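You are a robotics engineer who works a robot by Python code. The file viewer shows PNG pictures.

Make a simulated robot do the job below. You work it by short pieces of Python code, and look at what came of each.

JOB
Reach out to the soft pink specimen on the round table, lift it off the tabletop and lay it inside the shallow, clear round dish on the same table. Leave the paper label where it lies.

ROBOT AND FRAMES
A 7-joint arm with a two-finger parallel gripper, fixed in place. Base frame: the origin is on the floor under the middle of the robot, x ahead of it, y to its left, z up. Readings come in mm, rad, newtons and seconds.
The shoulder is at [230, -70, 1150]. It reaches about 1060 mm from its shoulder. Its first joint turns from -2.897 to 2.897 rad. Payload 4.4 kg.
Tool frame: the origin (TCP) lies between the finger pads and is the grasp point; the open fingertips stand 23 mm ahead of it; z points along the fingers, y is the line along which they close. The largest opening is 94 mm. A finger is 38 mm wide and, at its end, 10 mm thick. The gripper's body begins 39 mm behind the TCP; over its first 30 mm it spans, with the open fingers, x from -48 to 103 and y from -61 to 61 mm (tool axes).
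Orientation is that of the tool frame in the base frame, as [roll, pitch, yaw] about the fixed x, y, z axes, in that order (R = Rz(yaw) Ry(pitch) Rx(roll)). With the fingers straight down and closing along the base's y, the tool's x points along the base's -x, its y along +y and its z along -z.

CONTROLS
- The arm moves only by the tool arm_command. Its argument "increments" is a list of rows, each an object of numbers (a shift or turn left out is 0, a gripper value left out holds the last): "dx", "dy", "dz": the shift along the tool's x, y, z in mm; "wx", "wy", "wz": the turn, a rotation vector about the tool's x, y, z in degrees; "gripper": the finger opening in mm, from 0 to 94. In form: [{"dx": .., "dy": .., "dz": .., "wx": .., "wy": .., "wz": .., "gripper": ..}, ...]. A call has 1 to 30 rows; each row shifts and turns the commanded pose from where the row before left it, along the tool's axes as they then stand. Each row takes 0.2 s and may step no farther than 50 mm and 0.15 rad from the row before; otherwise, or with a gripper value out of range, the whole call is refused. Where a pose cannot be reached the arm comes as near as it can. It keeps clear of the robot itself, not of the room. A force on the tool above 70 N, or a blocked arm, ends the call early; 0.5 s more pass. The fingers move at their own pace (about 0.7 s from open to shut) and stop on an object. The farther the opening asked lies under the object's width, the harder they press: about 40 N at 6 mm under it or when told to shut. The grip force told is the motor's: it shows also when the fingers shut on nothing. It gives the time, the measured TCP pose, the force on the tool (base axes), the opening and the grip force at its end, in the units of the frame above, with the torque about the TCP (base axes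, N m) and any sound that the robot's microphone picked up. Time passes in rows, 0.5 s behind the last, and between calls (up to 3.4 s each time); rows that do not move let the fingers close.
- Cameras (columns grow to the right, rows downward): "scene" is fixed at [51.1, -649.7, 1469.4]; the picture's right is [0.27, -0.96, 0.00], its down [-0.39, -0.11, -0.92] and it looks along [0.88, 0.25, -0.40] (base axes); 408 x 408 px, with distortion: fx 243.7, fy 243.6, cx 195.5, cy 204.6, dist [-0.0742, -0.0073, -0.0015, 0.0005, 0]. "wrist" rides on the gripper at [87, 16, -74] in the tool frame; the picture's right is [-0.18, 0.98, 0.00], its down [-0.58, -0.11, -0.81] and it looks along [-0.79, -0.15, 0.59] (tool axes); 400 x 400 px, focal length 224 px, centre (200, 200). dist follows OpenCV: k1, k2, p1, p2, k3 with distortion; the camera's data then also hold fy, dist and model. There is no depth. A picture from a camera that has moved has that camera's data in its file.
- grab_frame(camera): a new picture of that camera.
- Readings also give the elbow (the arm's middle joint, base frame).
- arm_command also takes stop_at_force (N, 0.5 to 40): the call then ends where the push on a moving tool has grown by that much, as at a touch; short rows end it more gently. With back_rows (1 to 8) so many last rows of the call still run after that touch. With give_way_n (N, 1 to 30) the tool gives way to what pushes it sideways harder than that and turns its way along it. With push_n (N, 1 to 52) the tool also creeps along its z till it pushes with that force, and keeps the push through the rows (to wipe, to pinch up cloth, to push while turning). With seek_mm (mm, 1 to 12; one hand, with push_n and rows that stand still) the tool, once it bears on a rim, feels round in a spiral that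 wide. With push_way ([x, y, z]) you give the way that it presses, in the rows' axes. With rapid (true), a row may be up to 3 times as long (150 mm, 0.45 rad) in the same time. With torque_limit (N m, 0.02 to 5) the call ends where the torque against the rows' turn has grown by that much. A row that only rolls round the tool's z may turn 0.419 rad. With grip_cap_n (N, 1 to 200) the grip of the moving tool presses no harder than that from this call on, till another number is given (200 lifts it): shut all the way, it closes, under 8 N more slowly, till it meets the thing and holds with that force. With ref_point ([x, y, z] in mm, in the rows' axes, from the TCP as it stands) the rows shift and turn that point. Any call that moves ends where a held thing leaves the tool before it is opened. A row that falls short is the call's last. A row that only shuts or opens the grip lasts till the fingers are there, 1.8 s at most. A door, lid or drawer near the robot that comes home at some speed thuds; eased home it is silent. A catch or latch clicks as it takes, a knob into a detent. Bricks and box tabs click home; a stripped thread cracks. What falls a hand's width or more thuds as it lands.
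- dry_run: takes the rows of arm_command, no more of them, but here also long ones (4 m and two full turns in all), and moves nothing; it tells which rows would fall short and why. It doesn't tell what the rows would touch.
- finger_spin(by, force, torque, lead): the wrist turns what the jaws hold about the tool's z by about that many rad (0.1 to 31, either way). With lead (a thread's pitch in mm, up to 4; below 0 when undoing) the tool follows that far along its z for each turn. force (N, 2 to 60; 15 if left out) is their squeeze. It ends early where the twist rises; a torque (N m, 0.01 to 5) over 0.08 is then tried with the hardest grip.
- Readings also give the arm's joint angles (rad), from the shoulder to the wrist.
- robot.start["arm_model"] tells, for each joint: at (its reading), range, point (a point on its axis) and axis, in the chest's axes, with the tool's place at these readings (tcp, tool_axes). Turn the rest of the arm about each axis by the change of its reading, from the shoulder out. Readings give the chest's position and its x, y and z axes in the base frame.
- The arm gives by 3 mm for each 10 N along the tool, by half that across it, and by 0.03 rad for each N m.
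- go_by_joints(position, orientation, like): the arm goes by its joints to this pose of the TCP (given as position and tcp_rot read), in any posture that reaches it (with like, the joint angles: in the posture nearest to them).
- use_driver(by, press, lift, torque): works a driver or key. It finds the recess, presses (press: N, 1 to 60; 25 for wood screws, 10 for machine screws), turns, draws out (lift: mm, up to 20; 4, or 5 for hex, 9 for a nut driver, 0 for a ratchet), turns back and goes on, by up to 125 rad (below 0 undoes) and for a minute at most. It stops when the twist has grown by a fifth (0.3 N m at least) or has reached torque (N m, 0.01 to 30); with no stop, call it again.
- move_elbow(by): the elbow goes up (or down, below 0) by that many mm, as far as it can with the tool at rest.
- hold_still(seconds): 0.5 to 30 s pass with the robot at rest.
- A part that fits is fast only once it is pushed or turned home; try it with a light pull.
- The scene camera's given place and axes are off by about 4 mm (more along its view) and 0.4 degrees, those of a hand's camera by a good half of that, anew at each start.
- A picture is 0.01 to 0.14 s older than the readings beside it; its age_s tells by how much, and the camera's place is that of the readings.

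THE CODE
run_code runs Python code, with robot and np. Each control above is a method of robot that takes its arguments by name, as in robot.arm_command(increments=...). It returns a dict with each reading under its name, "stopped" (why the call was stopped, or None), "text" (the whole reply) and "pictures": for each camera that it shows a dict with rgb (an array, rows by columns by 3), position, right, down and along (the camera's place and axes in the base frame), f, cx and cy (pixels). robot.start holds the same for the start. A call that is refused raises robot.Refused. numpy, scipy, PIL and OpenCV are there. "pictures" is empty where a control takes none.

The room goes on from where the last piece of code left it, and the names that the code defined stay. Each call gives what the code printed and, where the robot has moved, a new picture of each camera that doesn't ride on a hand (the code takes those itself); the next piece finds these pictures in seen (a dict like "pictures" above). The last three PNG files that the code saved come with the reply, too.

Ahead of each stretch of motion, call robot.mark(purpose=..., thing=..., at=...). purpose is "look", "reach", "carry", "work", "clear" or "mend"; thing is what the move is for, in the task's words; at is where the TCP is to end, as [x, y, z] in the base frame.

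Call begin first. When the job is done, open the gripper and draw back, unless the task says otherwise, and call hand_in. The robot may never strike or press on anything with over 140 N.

Request:
begin()

```text
The code runs in /workdir/runs/start0.
time: 0.0
position: [654.0, -395.4, 1017.3]
tcp_rot: [3.14, -0.002, 3.141]
force: [1.0, 0.6, 0.2]
ft_torque: [-0.01, -0.01, 0.01]
gripper_width: 94.1
finger_force: 0.1
joint angles: [0.66, 0.548, 0.007, 2.04, -0.005, 0.553, -0.649]
elbow: [449.3, -239.8, 1525.8]
chest position: [232.0, -0.7, 1148.6]
chest axes: [[1.0, -0.0002, -0.0013], [0.0002, 1.0, 0.0008], [0.0013, -0.0008, 1.0]]
at 0 s; pictures: scene
```

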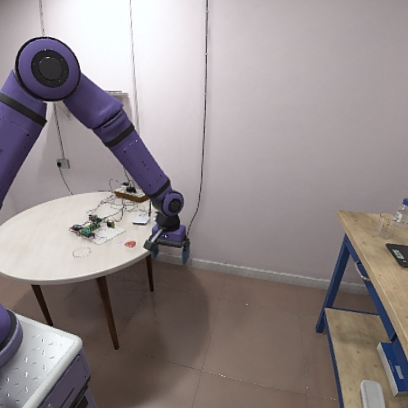

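```python
from PIL import Image
import cv2
print(robot.start.keys())
print(robot.start['arm_model'])
s=robot.start['pictures']['scene']
print({k:v for k,v in s.items() if k!='rgb'})
im=Image.fromarray(s['rgb'])
im.crop((0,160,204,320)).resize((1224,960),Image.BICUBIC).save('a.png')
w=robot.grab_frame(camera='wrist')
print(w['text'])
w=w['pictures']['wrist']
print({k:v for k,v in w.items() if k!='rgb'})
Image.fromarray(w['rgb']).resize((1000,1000),Image.BICUBIC).save('b.png')
```

```text
dict_keys(['stopped', 'text', 'time', 'position', 'tcp_rot', 'force', 'ft_torque', 'gripper_width', 'finger_force', 'joint angles', 'elbow', 'chest position', 'chest axes', 'pictures', 'arm_model'])
{'at': [0.66026, 0.54838, 0.00646, 2.04012, -0.00611, 0.55292, -0.64926], 'range': [[-2.86234, 2.86234], [-1.46608, 2.05949], [-2.56563, 2.56563], [0.03491, 2.56563], [-2.86234, 2.86234], [-2.00713, 2.00713], [-3.00197, 3.00197]], 'point': [[-1.3, -69.2, -159.4], [-1.5, -69.1, 0.6], [56.0, -113.7, 120.2], [218.4, -239.6, 377.3], [302.1, -303.4, 286.8], [420.1, -392.9, 47.7], [420.3, -393.0, -22.3]], 'axis': [[0.0013, -0.0008, -1.0], [0.6133, 0.7899, 0.0001], [0.4106, -0.319, 0.8542], [0.6089, 0.7932, 0.0035], [0.4195, -0.3184, -0.8501], [0.6048, 0.7963, 0.0003], [0.0016, -0.0009, -1.0]], 'slides': [False, False, False, False, False, False, False], 'tcp': [420.4, -393.1, -129.3], 'tool_axes': [[-1.0, 0.0003, -0.0016], [0.0003, 1.0, -0.0009], [0.0016, -0.0009, -1.0]]}
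{'position': array([  51.1, -649.7, 1469.4]), 'right': array([ 0.2728, -0.9621,  0.    ]), 'down': array([-0.3872, -0.1098, -0.9154]), 'along': array([ 0.8807,  0.2498, -0.4025]), 'f': 243.7, 'cx': 195.5, 'cy': 204.6, 'fy': 243.6, 'dist': array([-0.0742, -0.0073, -0.0015,  0.0005,  0.    ]), 'model': 'radial', 'age_s': 0.081}
taken
{'position': array([ 567.2, -379.6, 1092.5]), 'right': array([1.847e-01, 9.828e-01, 5.000e-04]), 'down': array([ 0.5828, -0.1099,  0.8051]), 'along': array([ 0.7914, -0.1484, -0.5931]), 'f': 224.0, 'cx': 200.0, 'cy': 200.0, 'age_s': 0.101}
at 0 s; pictures: a.png, b.png
```

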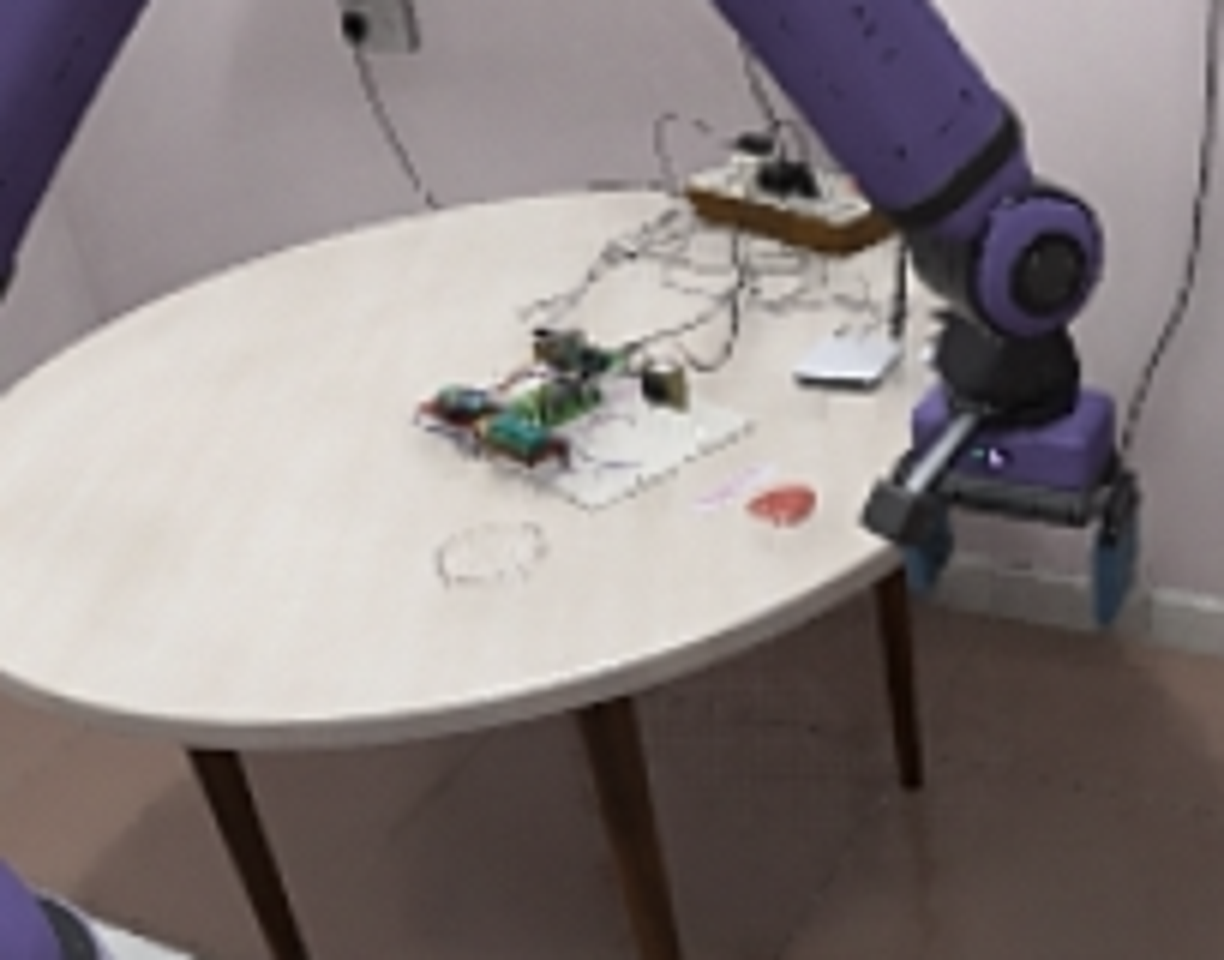

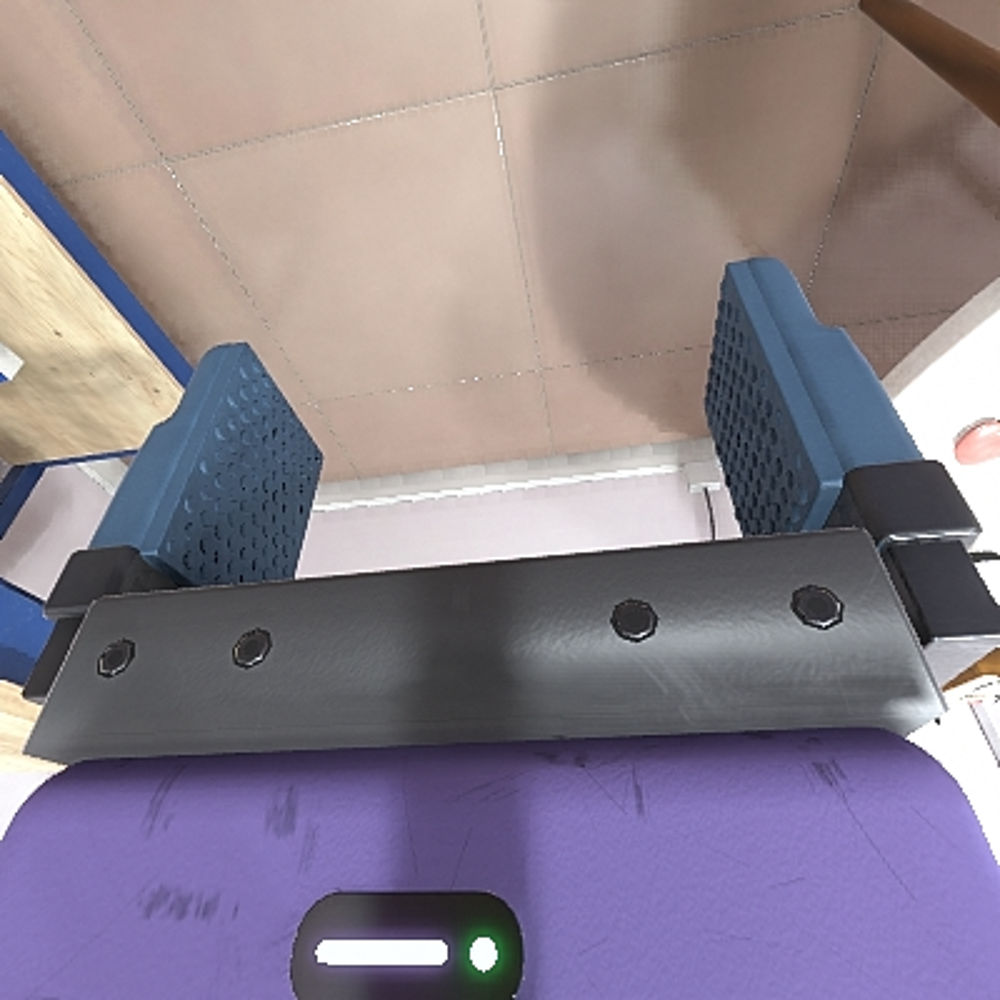

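```python
def ray(p,u,v):
    if 'dist' in p:
        K=np.array([[p['f'],0,p['cx']],[0,p.get('fy',p['f']),p['cy']],[0,0,1]])
        x,y=cv2.undistortPoints(np.array([[[u,v]]],float),K,np.array(p['dist'],float))[0,0]
    else:
        x,y=(u-p['cx'])/p['f'],(v-p['cy'])/p['f']
    d=p['along']+x*p['right']+y*p['down']
    return np.array(p['position'],float),d/np.linalg.norm(d)
def proj(p,P):
    P=np.atleast_2d(np.array(P,float))-p['position']
    c=np.stack([P@p['right'],P@p['down'],P@p['along']],1)
    K=np.array([[p['f'],0,p['cx']],[0,p.get('fy',p['f']),p['cy']],[0,0,1]])
    return cv2.projectPoints(c,np.zeros(3),np.zeros(3),K,np.array(p.get('dist',np.zeros(5)),float))[0][:,0]
def onz(p,u,v,z):
    o,d=ray(p,u,v); return o+d*(z-o[2])/d[2]
def tri(rs):
    A=sum(np.eye(3)-np.outer(d,d) for o,d in rs); b=sum((np.eye(3)-np.outer(d,d))@o for o,d in rs)
    P=np.linalg.solve(A,b); return P,[np.linalg.norm(np.cross(P-o,d)) for o,d in rs]
s0=s;w0=w
for u in (392,395,398): print(tri([ray(s,130,243.7),ray(w,u,175.5)]))
for z in (700,730,760):
    print(z,onz(s,130,243.7,z),onz(s,81.5,252,z),onz(s,122,240.7,z), onz(s,72.3,253,z),onz(s,91,251,z))
Image.fromarray(w['rgb']).crop((340,130,400,230)).resize((600,1000),Image.BICUBIC).save('b.png')
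im.crop((60,220,150,270)).resize((1260,700),Image.BICUBIC).save('a.png')
```

```text
(array([1112.20038316,   53.75893067,  678.85457027]), [np.float64(4.136094143689415), np.float64(4.136094143689235)])
(array([1064.73719504,   22.28342984,  715.1822774 ]), [np.float64(3.139361525545653), np.float64(3.1393615255458007)])
(array([1024.28295975,   -4.6021976 ,  746.13511515]), [np.float64(2.3097463558889024), np.float64(2.3097463558889095)])
700 [1090.44810445   38.6884489   700.        ] [936.4830034  255.31159159 700.        ] [1105.71814325  100.77849685  700.        ] [912.76812299 298.34492736 700.        ] [960.72467182 210.36439459 700.        ]
730 [1049.92244402   11.84720446  730.        ] [901.96066119 220.02390281 730.        ] [1064.5970823    71.51627316  730.        ] [879.17045768 261.37930763 730.        ] [925.25711248 176.82926093 730.        ]
760 [1009.39678359  -14.99403997  760.        ] [867.43831897 184.73621403 760.        ] [1023.47602134   42.25404947  760.        ] [845.57279237 224.4136879  760.        ] [889.78955314 143.29412727 760.        ]
at 0 s; pictures: b.png, a.png
```

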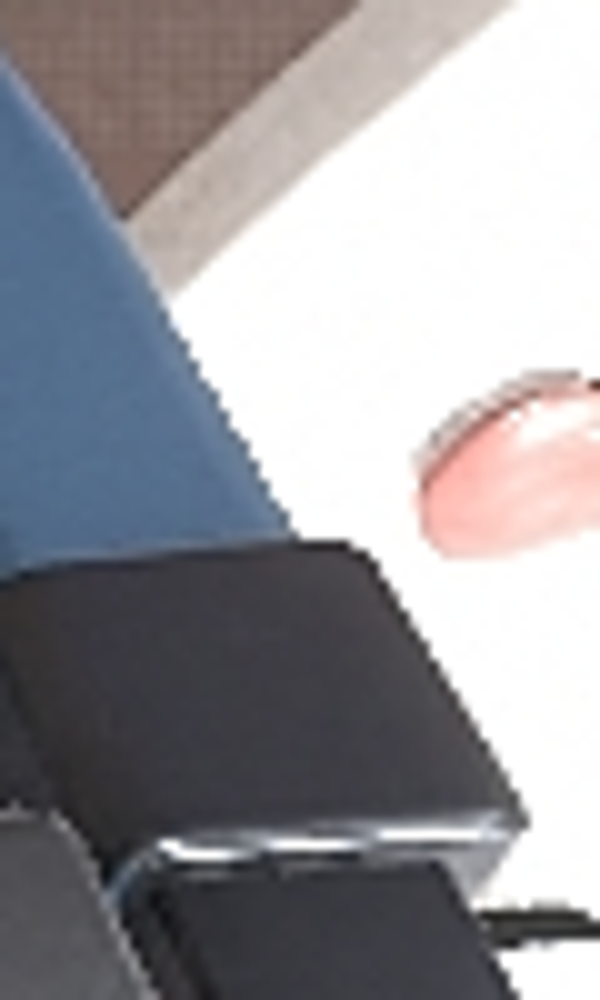

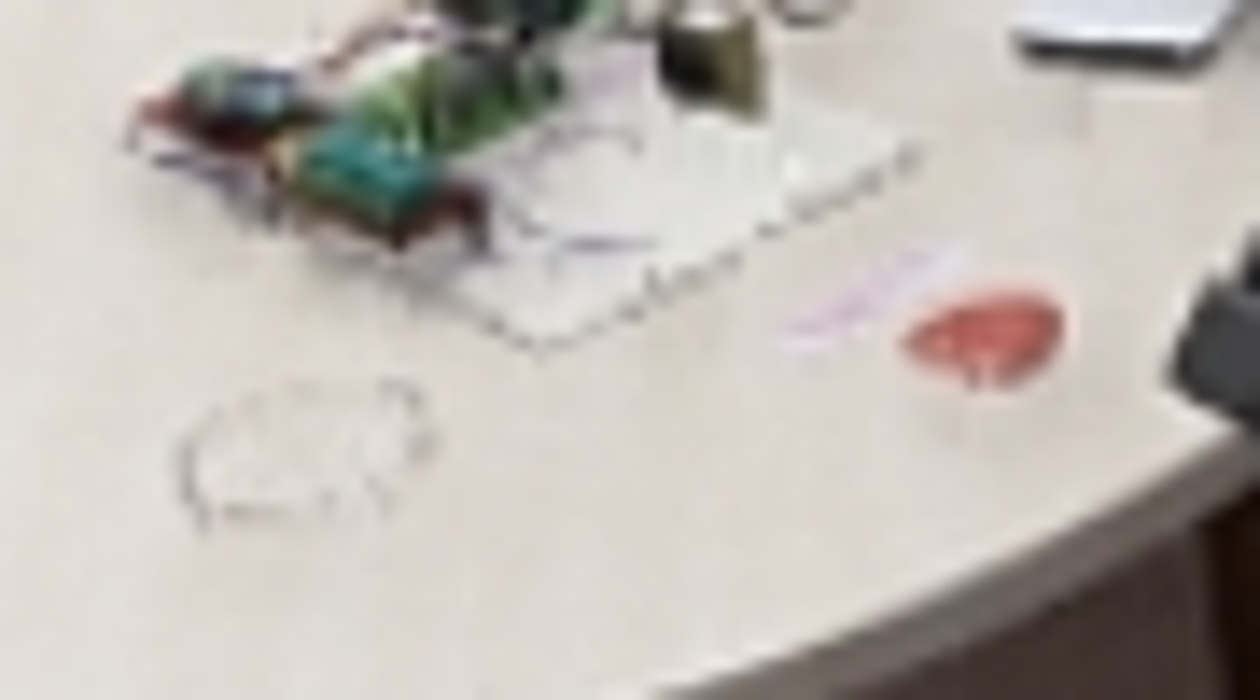

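```python
def ortho(p,z,x0,x1,y0,y1,sc=3,grid=50):
    # up = +x, left = +y
    xs=np.arange(x1,x0,-1/sc); ys=np.arange(y1,y0,-1/sc)
    X,Y=np.meshgrid(xs,ys,indexing='ij')
    P=np.stack([X.ravel(),Y.ravel(),np.full(X.size,z)],1)-p['position']
    a=P@p['along']; x=P@p['right']/a; y=P@p['down']/a
    if 'dist' in p:
        k1,k2,p1,p2,k3=p['dist']; r2=x*x+y*y; k=1+k1*r2+k2*r2**2
        x,y=x*k+2*p1*x*y+p2*(r2+2*x*x), y*k+p1*(r2+2*y*y)+2*p2*x*y
    u=(x*p['f']+p['cx']).reshape(X.shape).astype(np.float32); v=(y*p.get('fy',p['f'])+p['cy']).reshape(X.shape).astype(np.float32)
    o=cv2.remap(np.ascontiguousarray(p['rgb']),u,v,cv2.INTER_CUBIC)
    if grid:
        for gx in range(int(np.ceil(x0/grid))*grid,int(x1)+1,grid):
            for gy in range(int(np.ceil(y0/grid))*grid,int(y1)+1,grid):
                cv2.drawMarker(o,(int((y1-gy)*sc),int((x1-gx)*sc)),(0,0,255),cv2.MARKER_CROSS,7,1)
            cv2.putText(o,str(gx),(2,int((x1-gx)*sc)),0,0.45,(0,0,255),1)
        for gy in range(int(np.ceil(y0/grid))*grid,int(y1)+1,grid):
            cv2.putText(o,str(gy),(int((y1-gy)*sc),12),0,0.45,(0,0,255),1)
    return o
Image.fromarray(ortho(s0,748,780,1180,-150,300,2.5)).save('a.png')
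Image.fromarray(ortho(w0,748,780,1180,-150,300,2.5)).save('b.png')
```

```text
at 0 s; pictures: a.png, b.png
```

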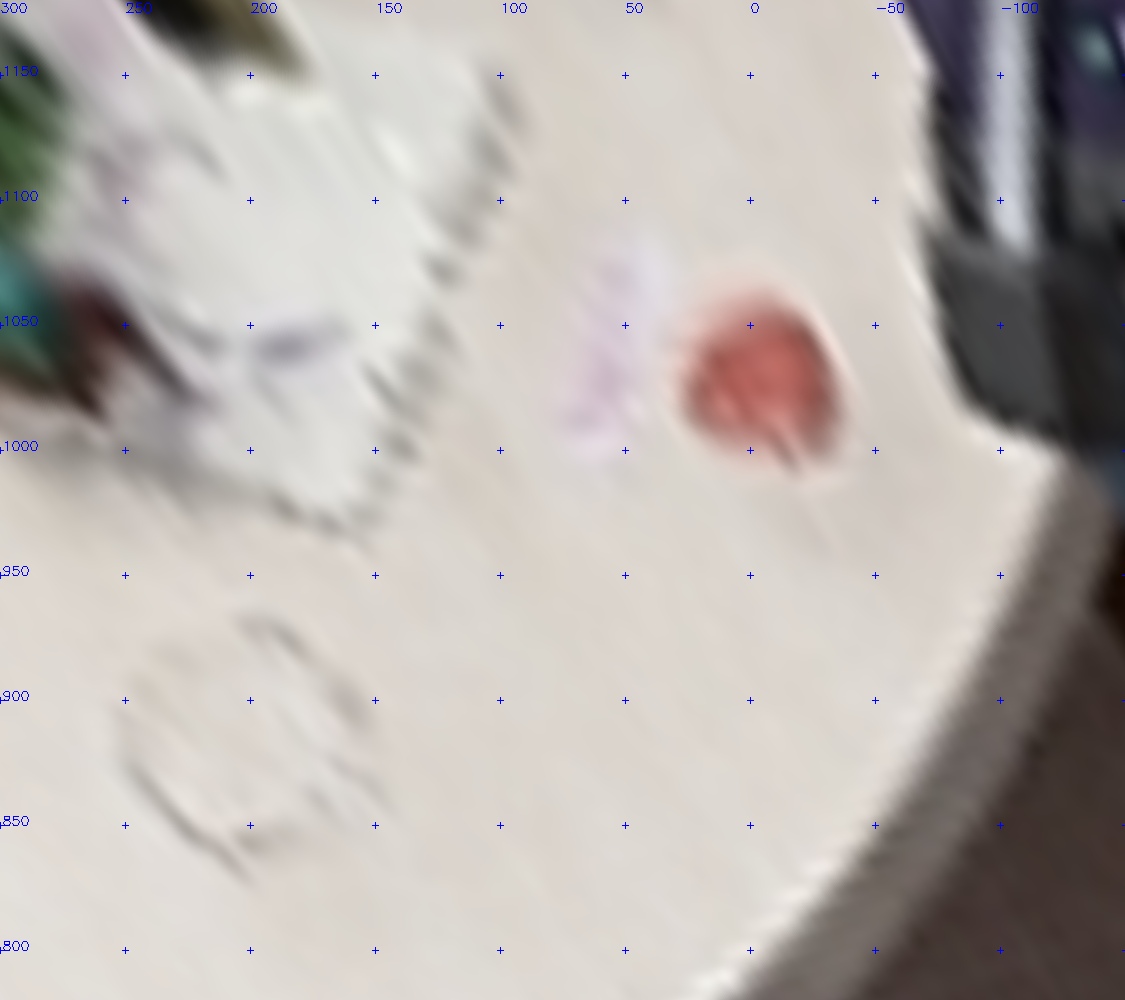

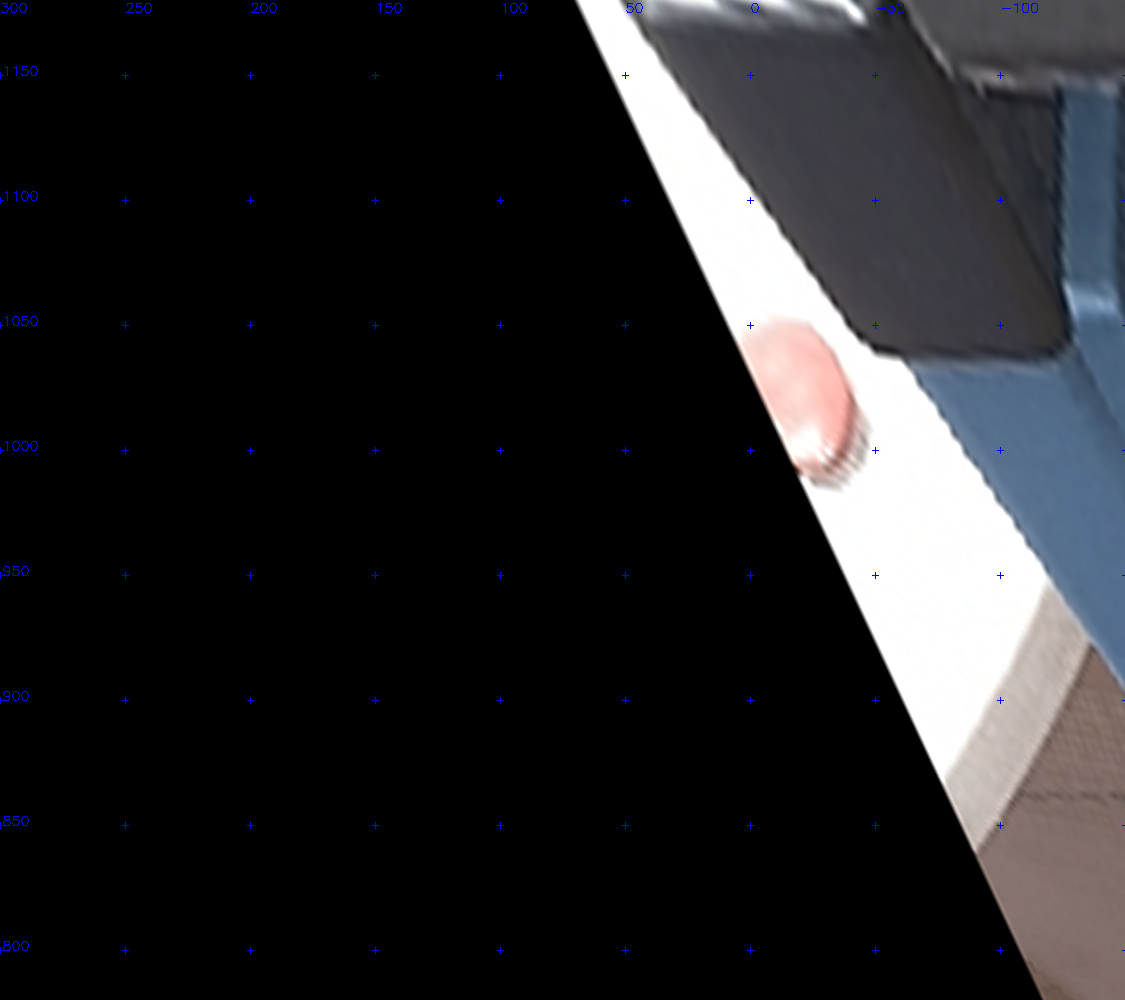

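```python
from scipy.spatial.transform import Rotation as Rot, Slerp
def Rof(r): return Rot.from_euler('xyz',r['tcp_rot'])
def Rdown(yaw_deg,tilt=0): return Rot.from_euler('z',yaw_deg,degrees=True)*Rot.from_euler('y',-tilt,degrees=True)*Rot.from_matrix(np.diag([-1.,1,-1]))
def rows_from(p0,R0,poses):
    rows=[];p=np.array(p0,float);R=R0
    for q,Q,g in poses:
        d=R.inv().apply(np.array(q)-p); wv=(R.inv()*Q).as_rotvec(degrees=True)
        row=dict(dx=d[0],dy=d[1],dz=d[2],wx=wv[0],wy=wv[1],wz=wv[2]); row={k:float(v) for k,v in row.items()}
        if g is not None: row['gripper']=float(g)
        rows.append(row);p=np.array(q,float);R=Q
    return rows
def path(r,ctrl,R1,n,g=None,turn_end=1.0):
    # Bezier from the measured pose through control points, eased by arc length
    from math import comb
    p0=np.array(r['position'],float);R0=Rof(r)
    C=np.array([p0]+[np.array(c,float) for c in ctrl]);m=len(C)-1
    t=np.linspace(0,1,400); B=sum(comb(m,i)*(t**i*(1-t)**(m-i))[:,None]*C[i] for i in range(m+1))
    L=np.r_[0,np.cumsum(np.linalg.norm(np.diff(B,axis=0),axis=1))]
    sl=Slerp([0,1],Rot.concatenate([R0,R1]));poses=[]
    for i in range(1,n+1):
        e=0.5-0.5*np.cos(np.pi*i/n)
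        q=np.array([np.interp(e*L[-1],L,B[:,k]) for k in range(3)])
        poses.append((q,sl(min(1,e/turn_end)),g))
    return rows_from(p0,R0,poses)
def wrist(name='b.png'):
    p=robot.grab_frame(camera='wrist')['pictures']['wrist']
    Image.fromarray(p['rgb']).resize((1000,1000),Image.BICUBIC).save(name); return p
cur=robot.start
rows=path(cur,[[880,-130,960],[975,-35,880]],Rdown(0),18)
print(robot.dry_run(increments=rows)['text'])
print(robot.dry_run(increments=rows_from(cur['position'],Rof(cur),[([975,-35,880],Rdown(0),None),([1040,0,760],Rdown(0),None)]))['text'])
```

```text
every row is in reach
every row is in reach
at 0 s; pictures: scene
```

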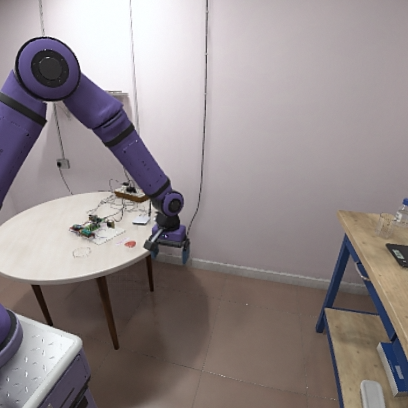

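```python
robot.mark(purpose='reach',thing='soft pink specimen',at=[975,-35,880])
cur=robot.arm_command(increments=rows)
print(cur['text'])
w1=wrist('b.png')
Image.fromarray(ortho(w1,745,900,1150,-130,150,4)).save('c.png')
```

```text
time: 4.7
position: [975.1, -35.2, 881.7]
tcp_rot: [3.138, -0.002, 3.141]
force: [-0.3, 0.1, -0.7]
ft_torque: [0.01, 0.01, -0.02]
gripper_width: 94.1
finger_force: 0.1
joint angles: [-0.065, 1.079, -0.03, 1.309, 0.038, 0.756, 0.023]
elbow: [660.1, -42.7, 1333.1]
joints allow a turn about the tool's z of: [3.491, -3.665]
chest position: [231.5, -0.3, 1149.7]
chest axes: [[1.0, 0.0, -0.0017], [0.0, 1.0, 0.0002], [0.0017, -0.0002, 1.0]]
at 5 s; pictures: scene, b.png, c.png
```

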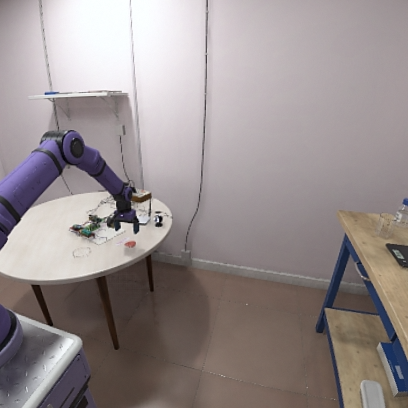

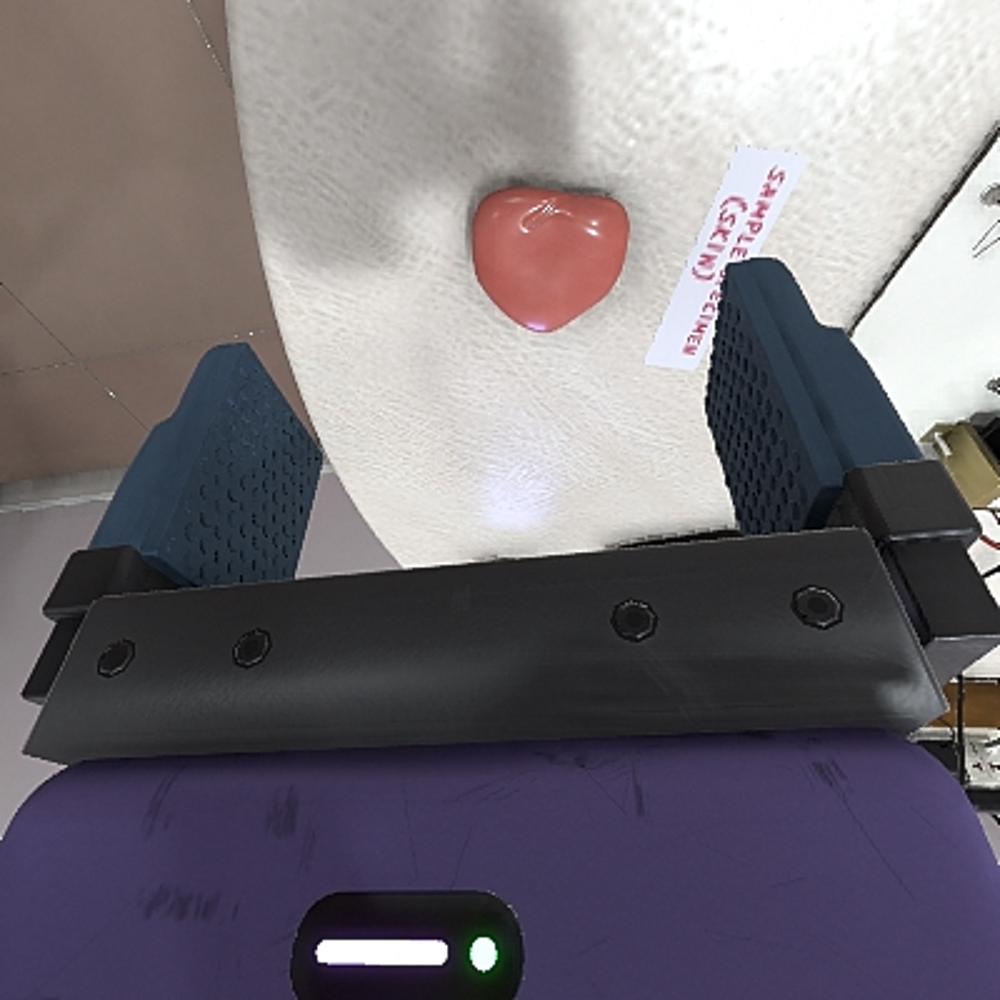

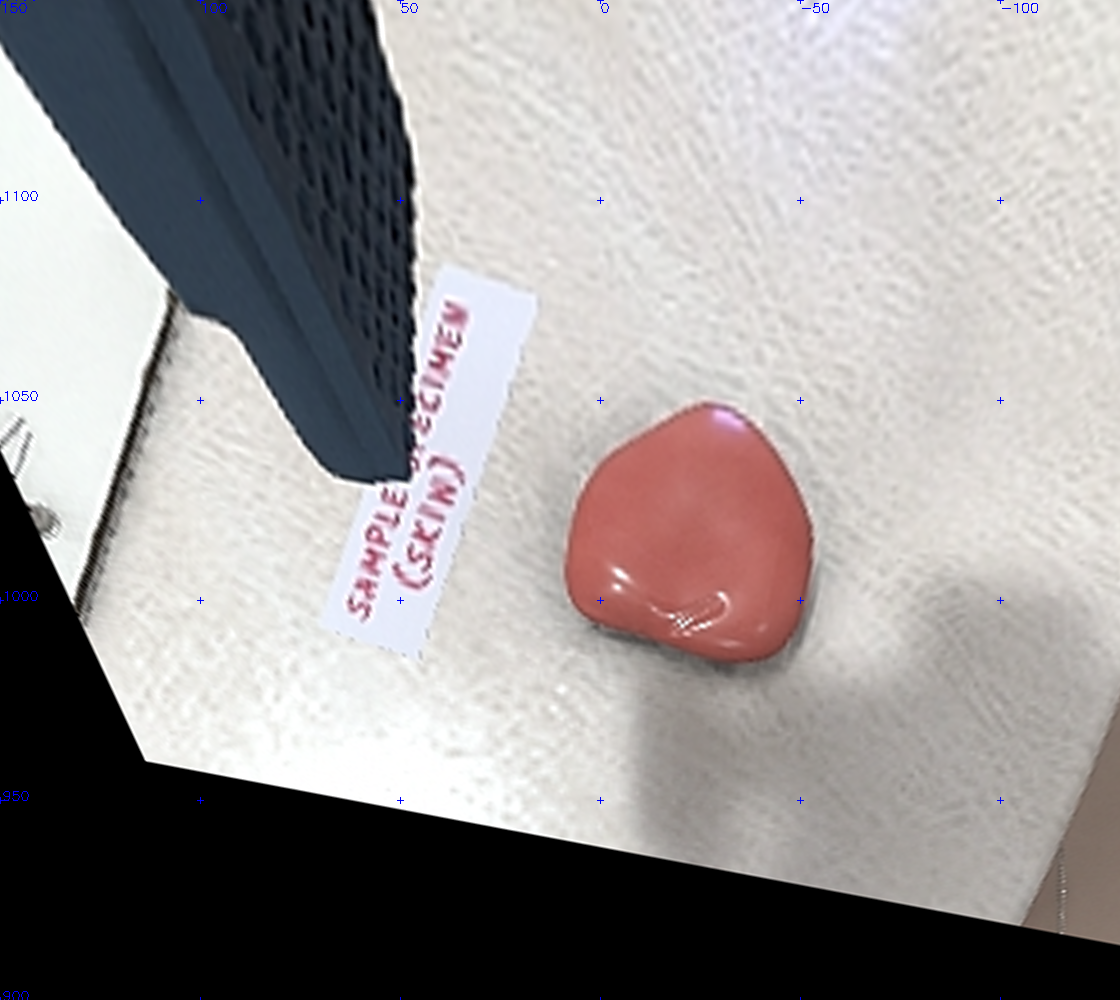

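```python
s1=seen['scene']
def redmask(p,th=40):
    a=p['rgb'].astype(float); r=a[...,0]-(a[...,1]+a[...,2])/2
    return r
def blob(p,th,near):
    m=(redmask(p)>th).astype(np.uint8); n,lab=cv2.connectedComponents(m)
    m=(lab==lab[near[1],near[0]]).astype(np.uint8)
    c=max(cv2.findContours(m,cv2.RETR_EXTERNAL,cv2.CHAIN_APPROX_NONE)[0],key=len)[:,0]
    M=cv2.moments(c); return c,(M['m10']/M['m00'],M['m01']/M['m00'])
c1,m1=blob(w1,35,(220,105)); cs,ms=blob(s1,45,(130,243)); cs0,ms0=blob(s0,45,(130,243))
print(m1,ms,ms0,tri([ray(w1,*m1),ray(s1,*ms)]))
for z in (750,760):
    a=ortho(s1,z,850,1150,-160,180,2);b=ortho(w1,z,850,1150,-160,180,2);c=ortho(w0,z,850,1150,-160,180,2)
    Image.fromarray(np.hstack([(a*0.5+b*0.5).astype(np.uint8),(c*0.5+b*0.5).astype(np.uint8)])).save(f'o{z}.png')
ims=np.array(Image.fromarray(s1['rgb']).crop((60,190,160,270)).resize((1200,960),Image.BICUBIC))
R=Rof(cur)
for q in ([19,47,23],[-19,47,23],[19,-47,23],[-19,-47,23],[19,57,23],[-19,57,23],[19,-57,23],[-19,-57,23],[87,16,-74]):
    u,v=proj(s1,np.array(cur['position'])+R.apply(q))[0]
    cv2.circle(ims,(int((u+.5-60)*12),int((v+.5-190)*12)),3,(255,255,0),-1)
Image.fromarray(ims).save('a.png')
```

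```text
(218.87815428983419, 100.73425859168468) (130.17857142857142, 243.1488095238095) (130.14285714285714, 243.5) (array([997.78350864, -22.99926267, 771.2258333 ]), [np.float64(1.1682653503851097), np.float64(1.1682653503848388)])
at 5 s; pictures: o750.png, o760.png, a.png
```

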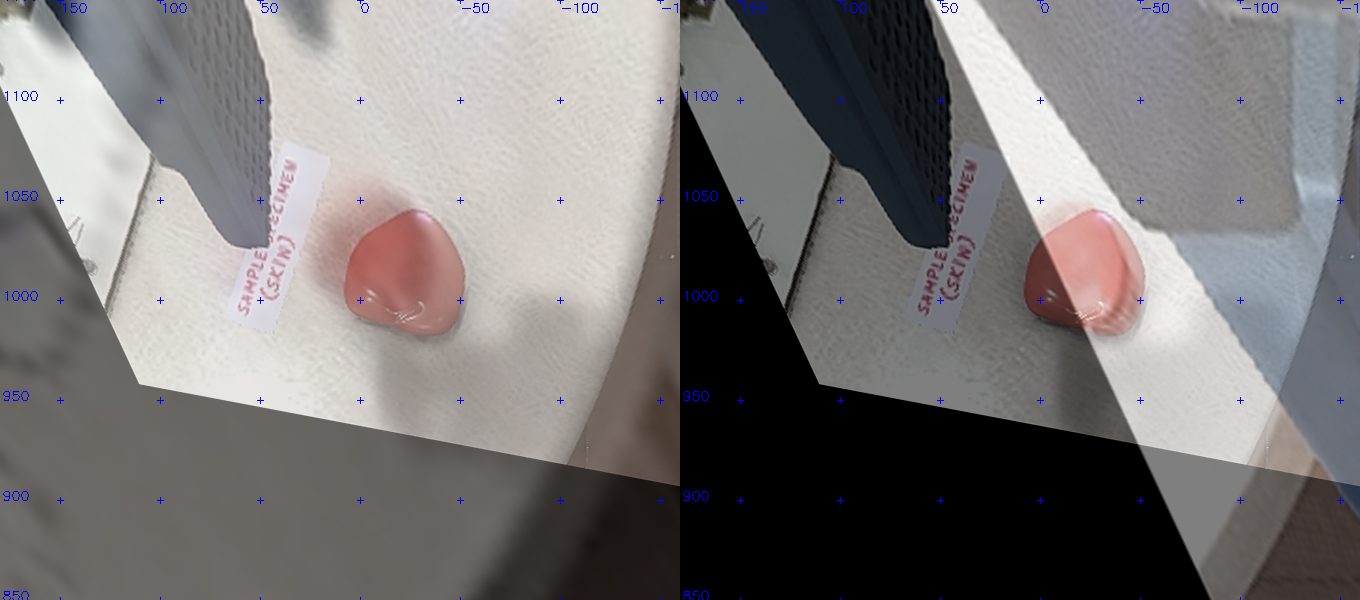

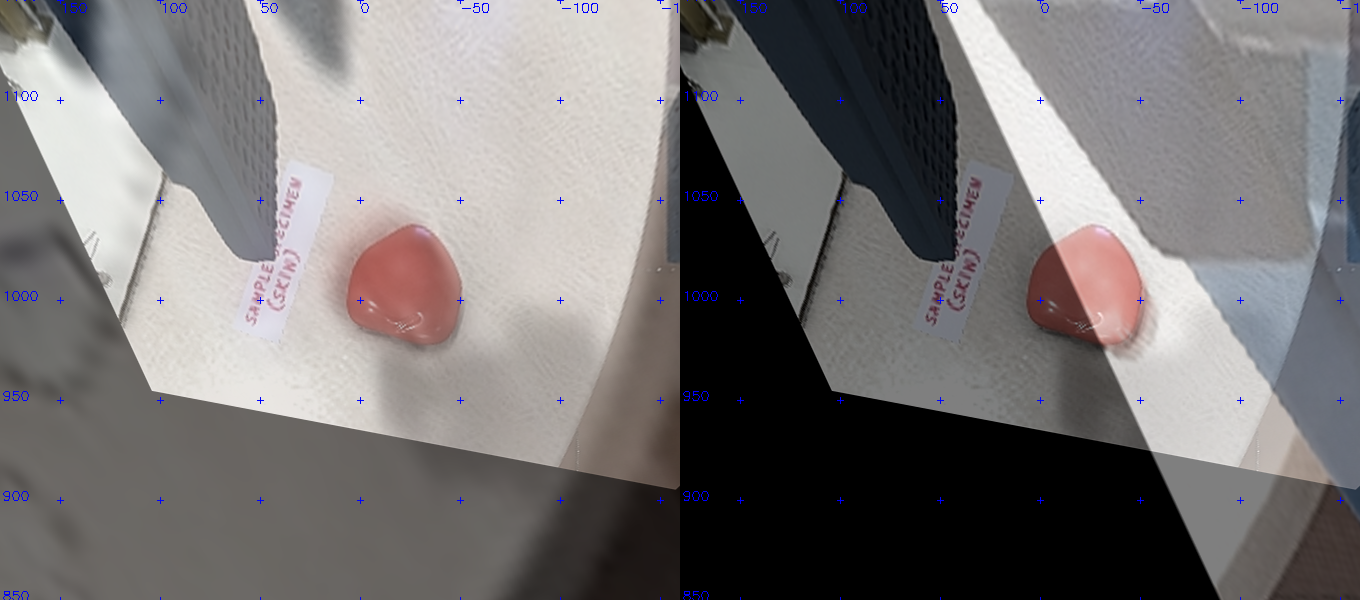

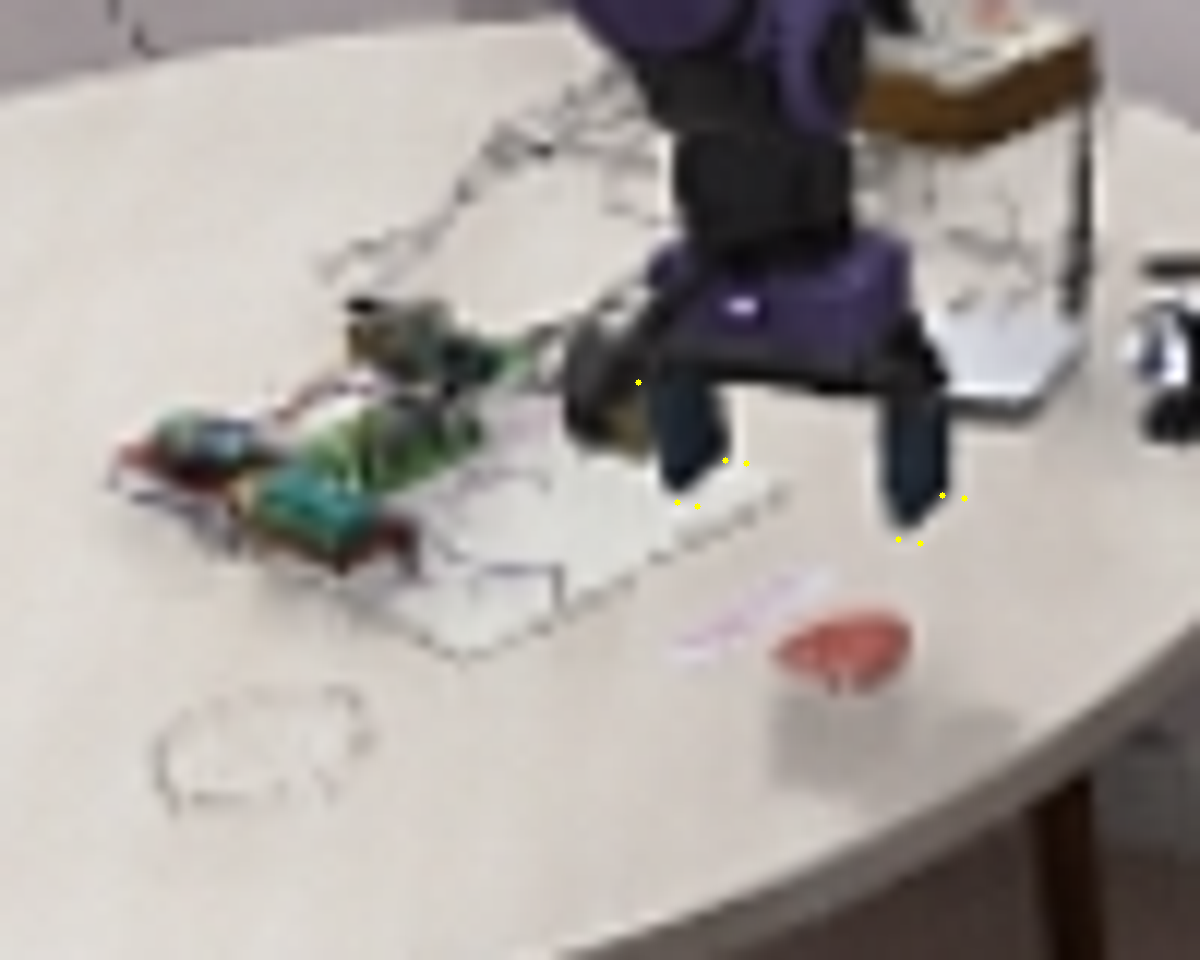

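```python
off=np.array([0.7,1.0])
print(tri([ray(w1,*m1),ray(s1,*(np.array(ms0)+off))]))
P=np.array([onz(w1,u,v,761) for u,v in c1])[:,:2]
M=cv2.moments(P.astype(np.float32)); cen=np.array([M['m10'],M['m01']])/M['m00']; print(cen,M['m00'])
for yaw in range(-90,91,10):
    a=np.radians(yaw); y=np.array([-np.sin(a),np.cos(a)]); x=np.array([np.cos(a),np.sin(a)])
    t=(P-cen)@y; xx=(P-cen)@x
    hi=xx[t>t.max()-1];lo=xx[t<t.min()+1]
    print(yaw,round(t.max()-t.min(),1),round(t.max(),1),round(t.min(),1),np.round([hi.min(),hi.max(),lo.min(),lo.max()]))
sc=dict(s1);sc['cx']-=off[0];sc['cy']-=off[1]
fr=[robot.grab_frame(camera='scene')['pictures']['scene']['rgb'].astype(float) for i in range(6)]
sc['rgb']=np.clip((np.mean(fr,0)-160)*3,0,255).astype(np.uint8)
Image.fromarray(ortho(sc,760,770,960,90,280,5,grid=25)).save('a.png')
Image.fromarray(w1['rgb']).crop((170,55,270,155)).resize((1000,1000),Image.BICUBIC).save('b.png')
```

```text
(array([1003.83708022,  -22.74985715,  759.55329836]), [np.float64(0.41458293149906883), np.float64(0.41458293149928316)])
[1005.59598213  -22.90837599] 2502.8136904360144
-90 59.7 31.5 -28.2 [-1.  5.  6. 16.]
-80 60.7 30.8 -29.9 [ 2.  9.  4. 13.]
-70 60.5 29.1 -31.3 [ 4. 13.  3.  9.]
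-60 59.2 27.4 -31.8 [-6. 17. -1.  8.]
-50 59.4 27.3 -32.1 [-8.  6. -5.  3.]
-40 59.5 27.8 -31.7 [-6.  3. -7.  0.]
-30 58.7 28.0 -30.7 [ -8.   4. -12.  -3.]
-20 57.4 28.2 -29.2 [ -8.   6. -14.  -3.]
-10 56.3 28.6 -27.7 [-13.   5. -16.   5.]
0 56.9 29.5 -27.4 [-13.   3.  -8.   5.]
10 58.1 30.8 -27.3 [-9.  0. -6.  2.]
20 58.2 31.4 -26.8 [-5.  2. -9.  6.]
30 58.0 31.4 -26.6 [-2.  6. -7. 14.]
40 58.6 30.4 -28.2 [ 1.  9.  3. 12.]
50 58.5 29.4 -29.1 [ 6. 13.  1.  8.]
60 57.6 27.7 -29.9 [ 6. 15. -3. 12.]
70 56.2 25.6 -30.6 [-8. 18. -3.  9.]
80 57.2 25.9 -31.3 [-18.  -0.   1.   4.]
90 59.7 28.2 -31.5 [-16.  -6.  -5.   1.]
at 5 s; pictures: a.png, b.png
```

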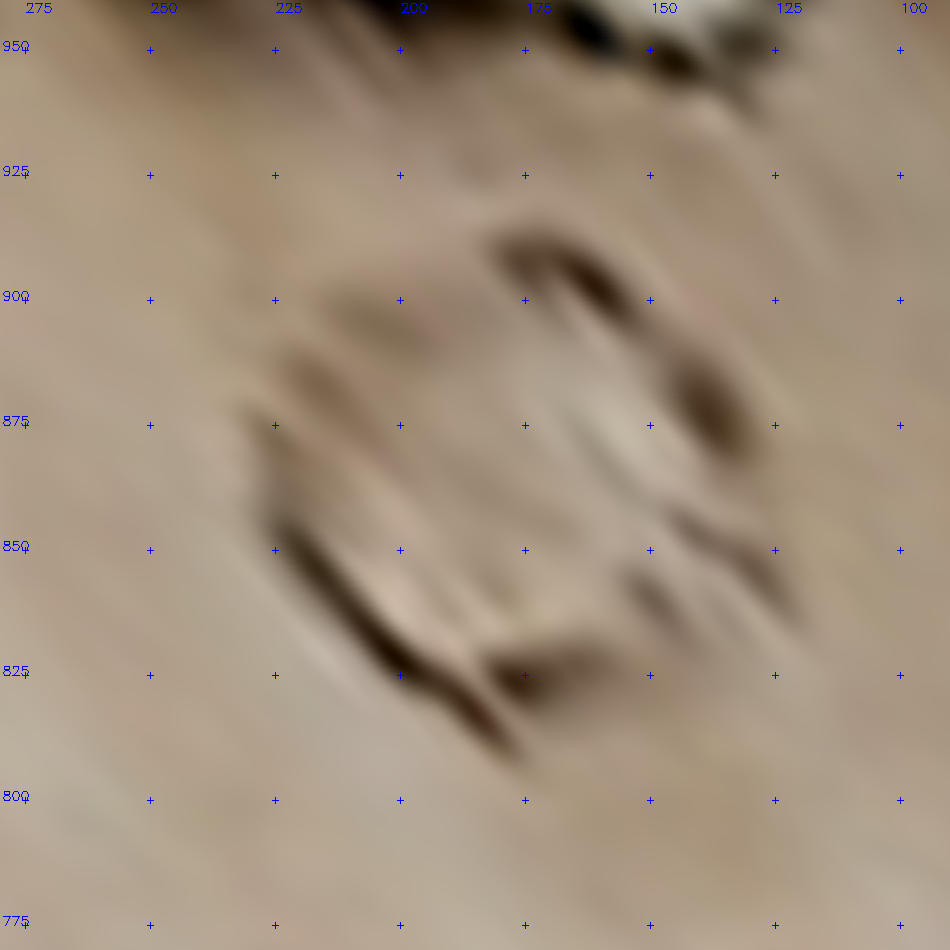

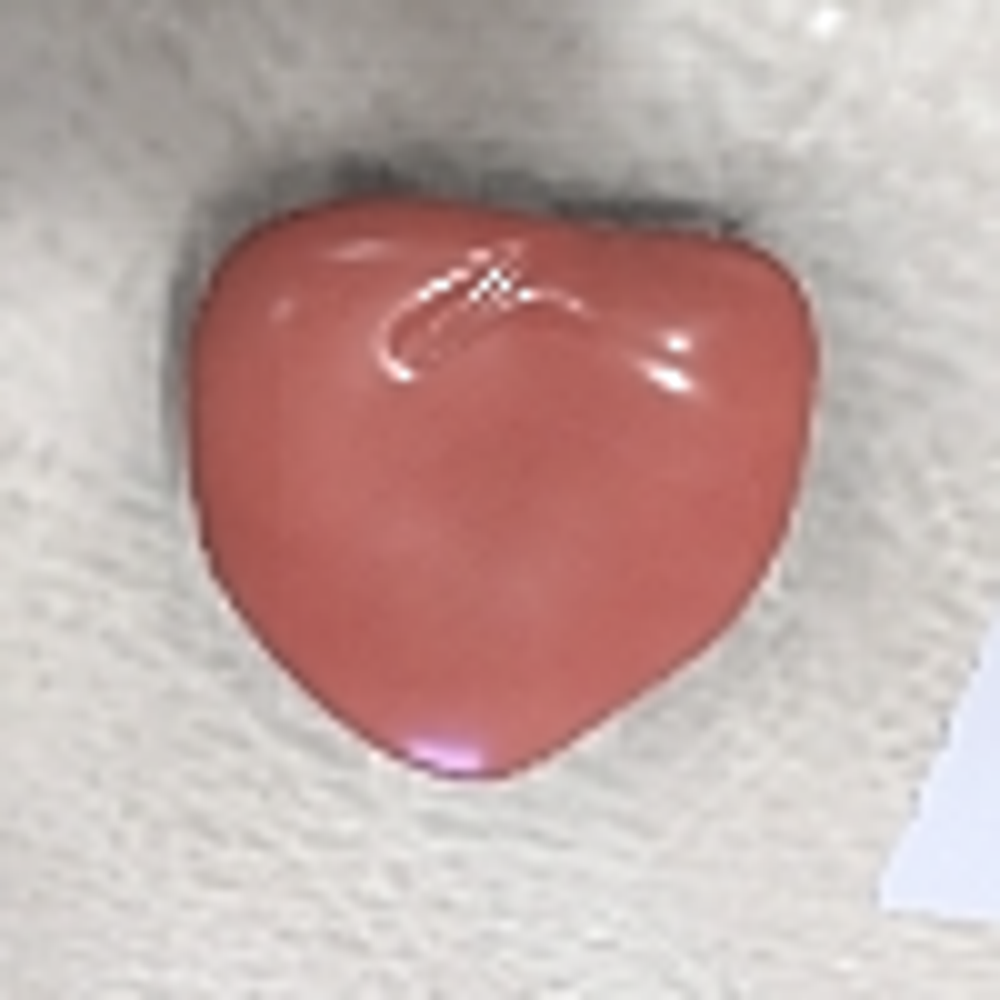

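```python
robot.mark(purpose='reach',thing='soft pink specimen',at=[1002,-22,812])
rows=path(cur,[[1000,-23,850],[1002,-22,812]],Rdown(-10),7,g=74)
cur=robot.arm_command(increments=rows)
print(cur['text'])
w2=wrist('b.png')
a=ortho(w1,753,950,1100,-80,90,4);b=ortho(w2,753,950,1100,-80,90,4)
Image.fromarray(np.hstack([a,b])).save('c.png')
```

```text
time: 6.6
position: [1000.0, -21.0, 813.3]
tcp_rot: [-3.134, 0.002, 2.966]
force: [0.3, 1.0, 1.4]
ft_torque: [-0.01, 0.04, -0.01]
gripper_width: 74.1
finger_force: 0.1
joint angles: [-0.103, 1.241, -0.073, 1.138, 0.089, 0.763, 0.192]
elbow: [681.0, -29.4, 1260.9]
joints allow a turn about the tool's z of: [3.316, -3.665]
chest position: [231.6, -0.3, 1149.7]
chest axes: [[1.0, 0.0, -0.0017], [0.0, 1.0, 0.0002], [0.0017, -0.0002, 1.0]]
at 7 s; pictures: scene, b.png, c.png
```

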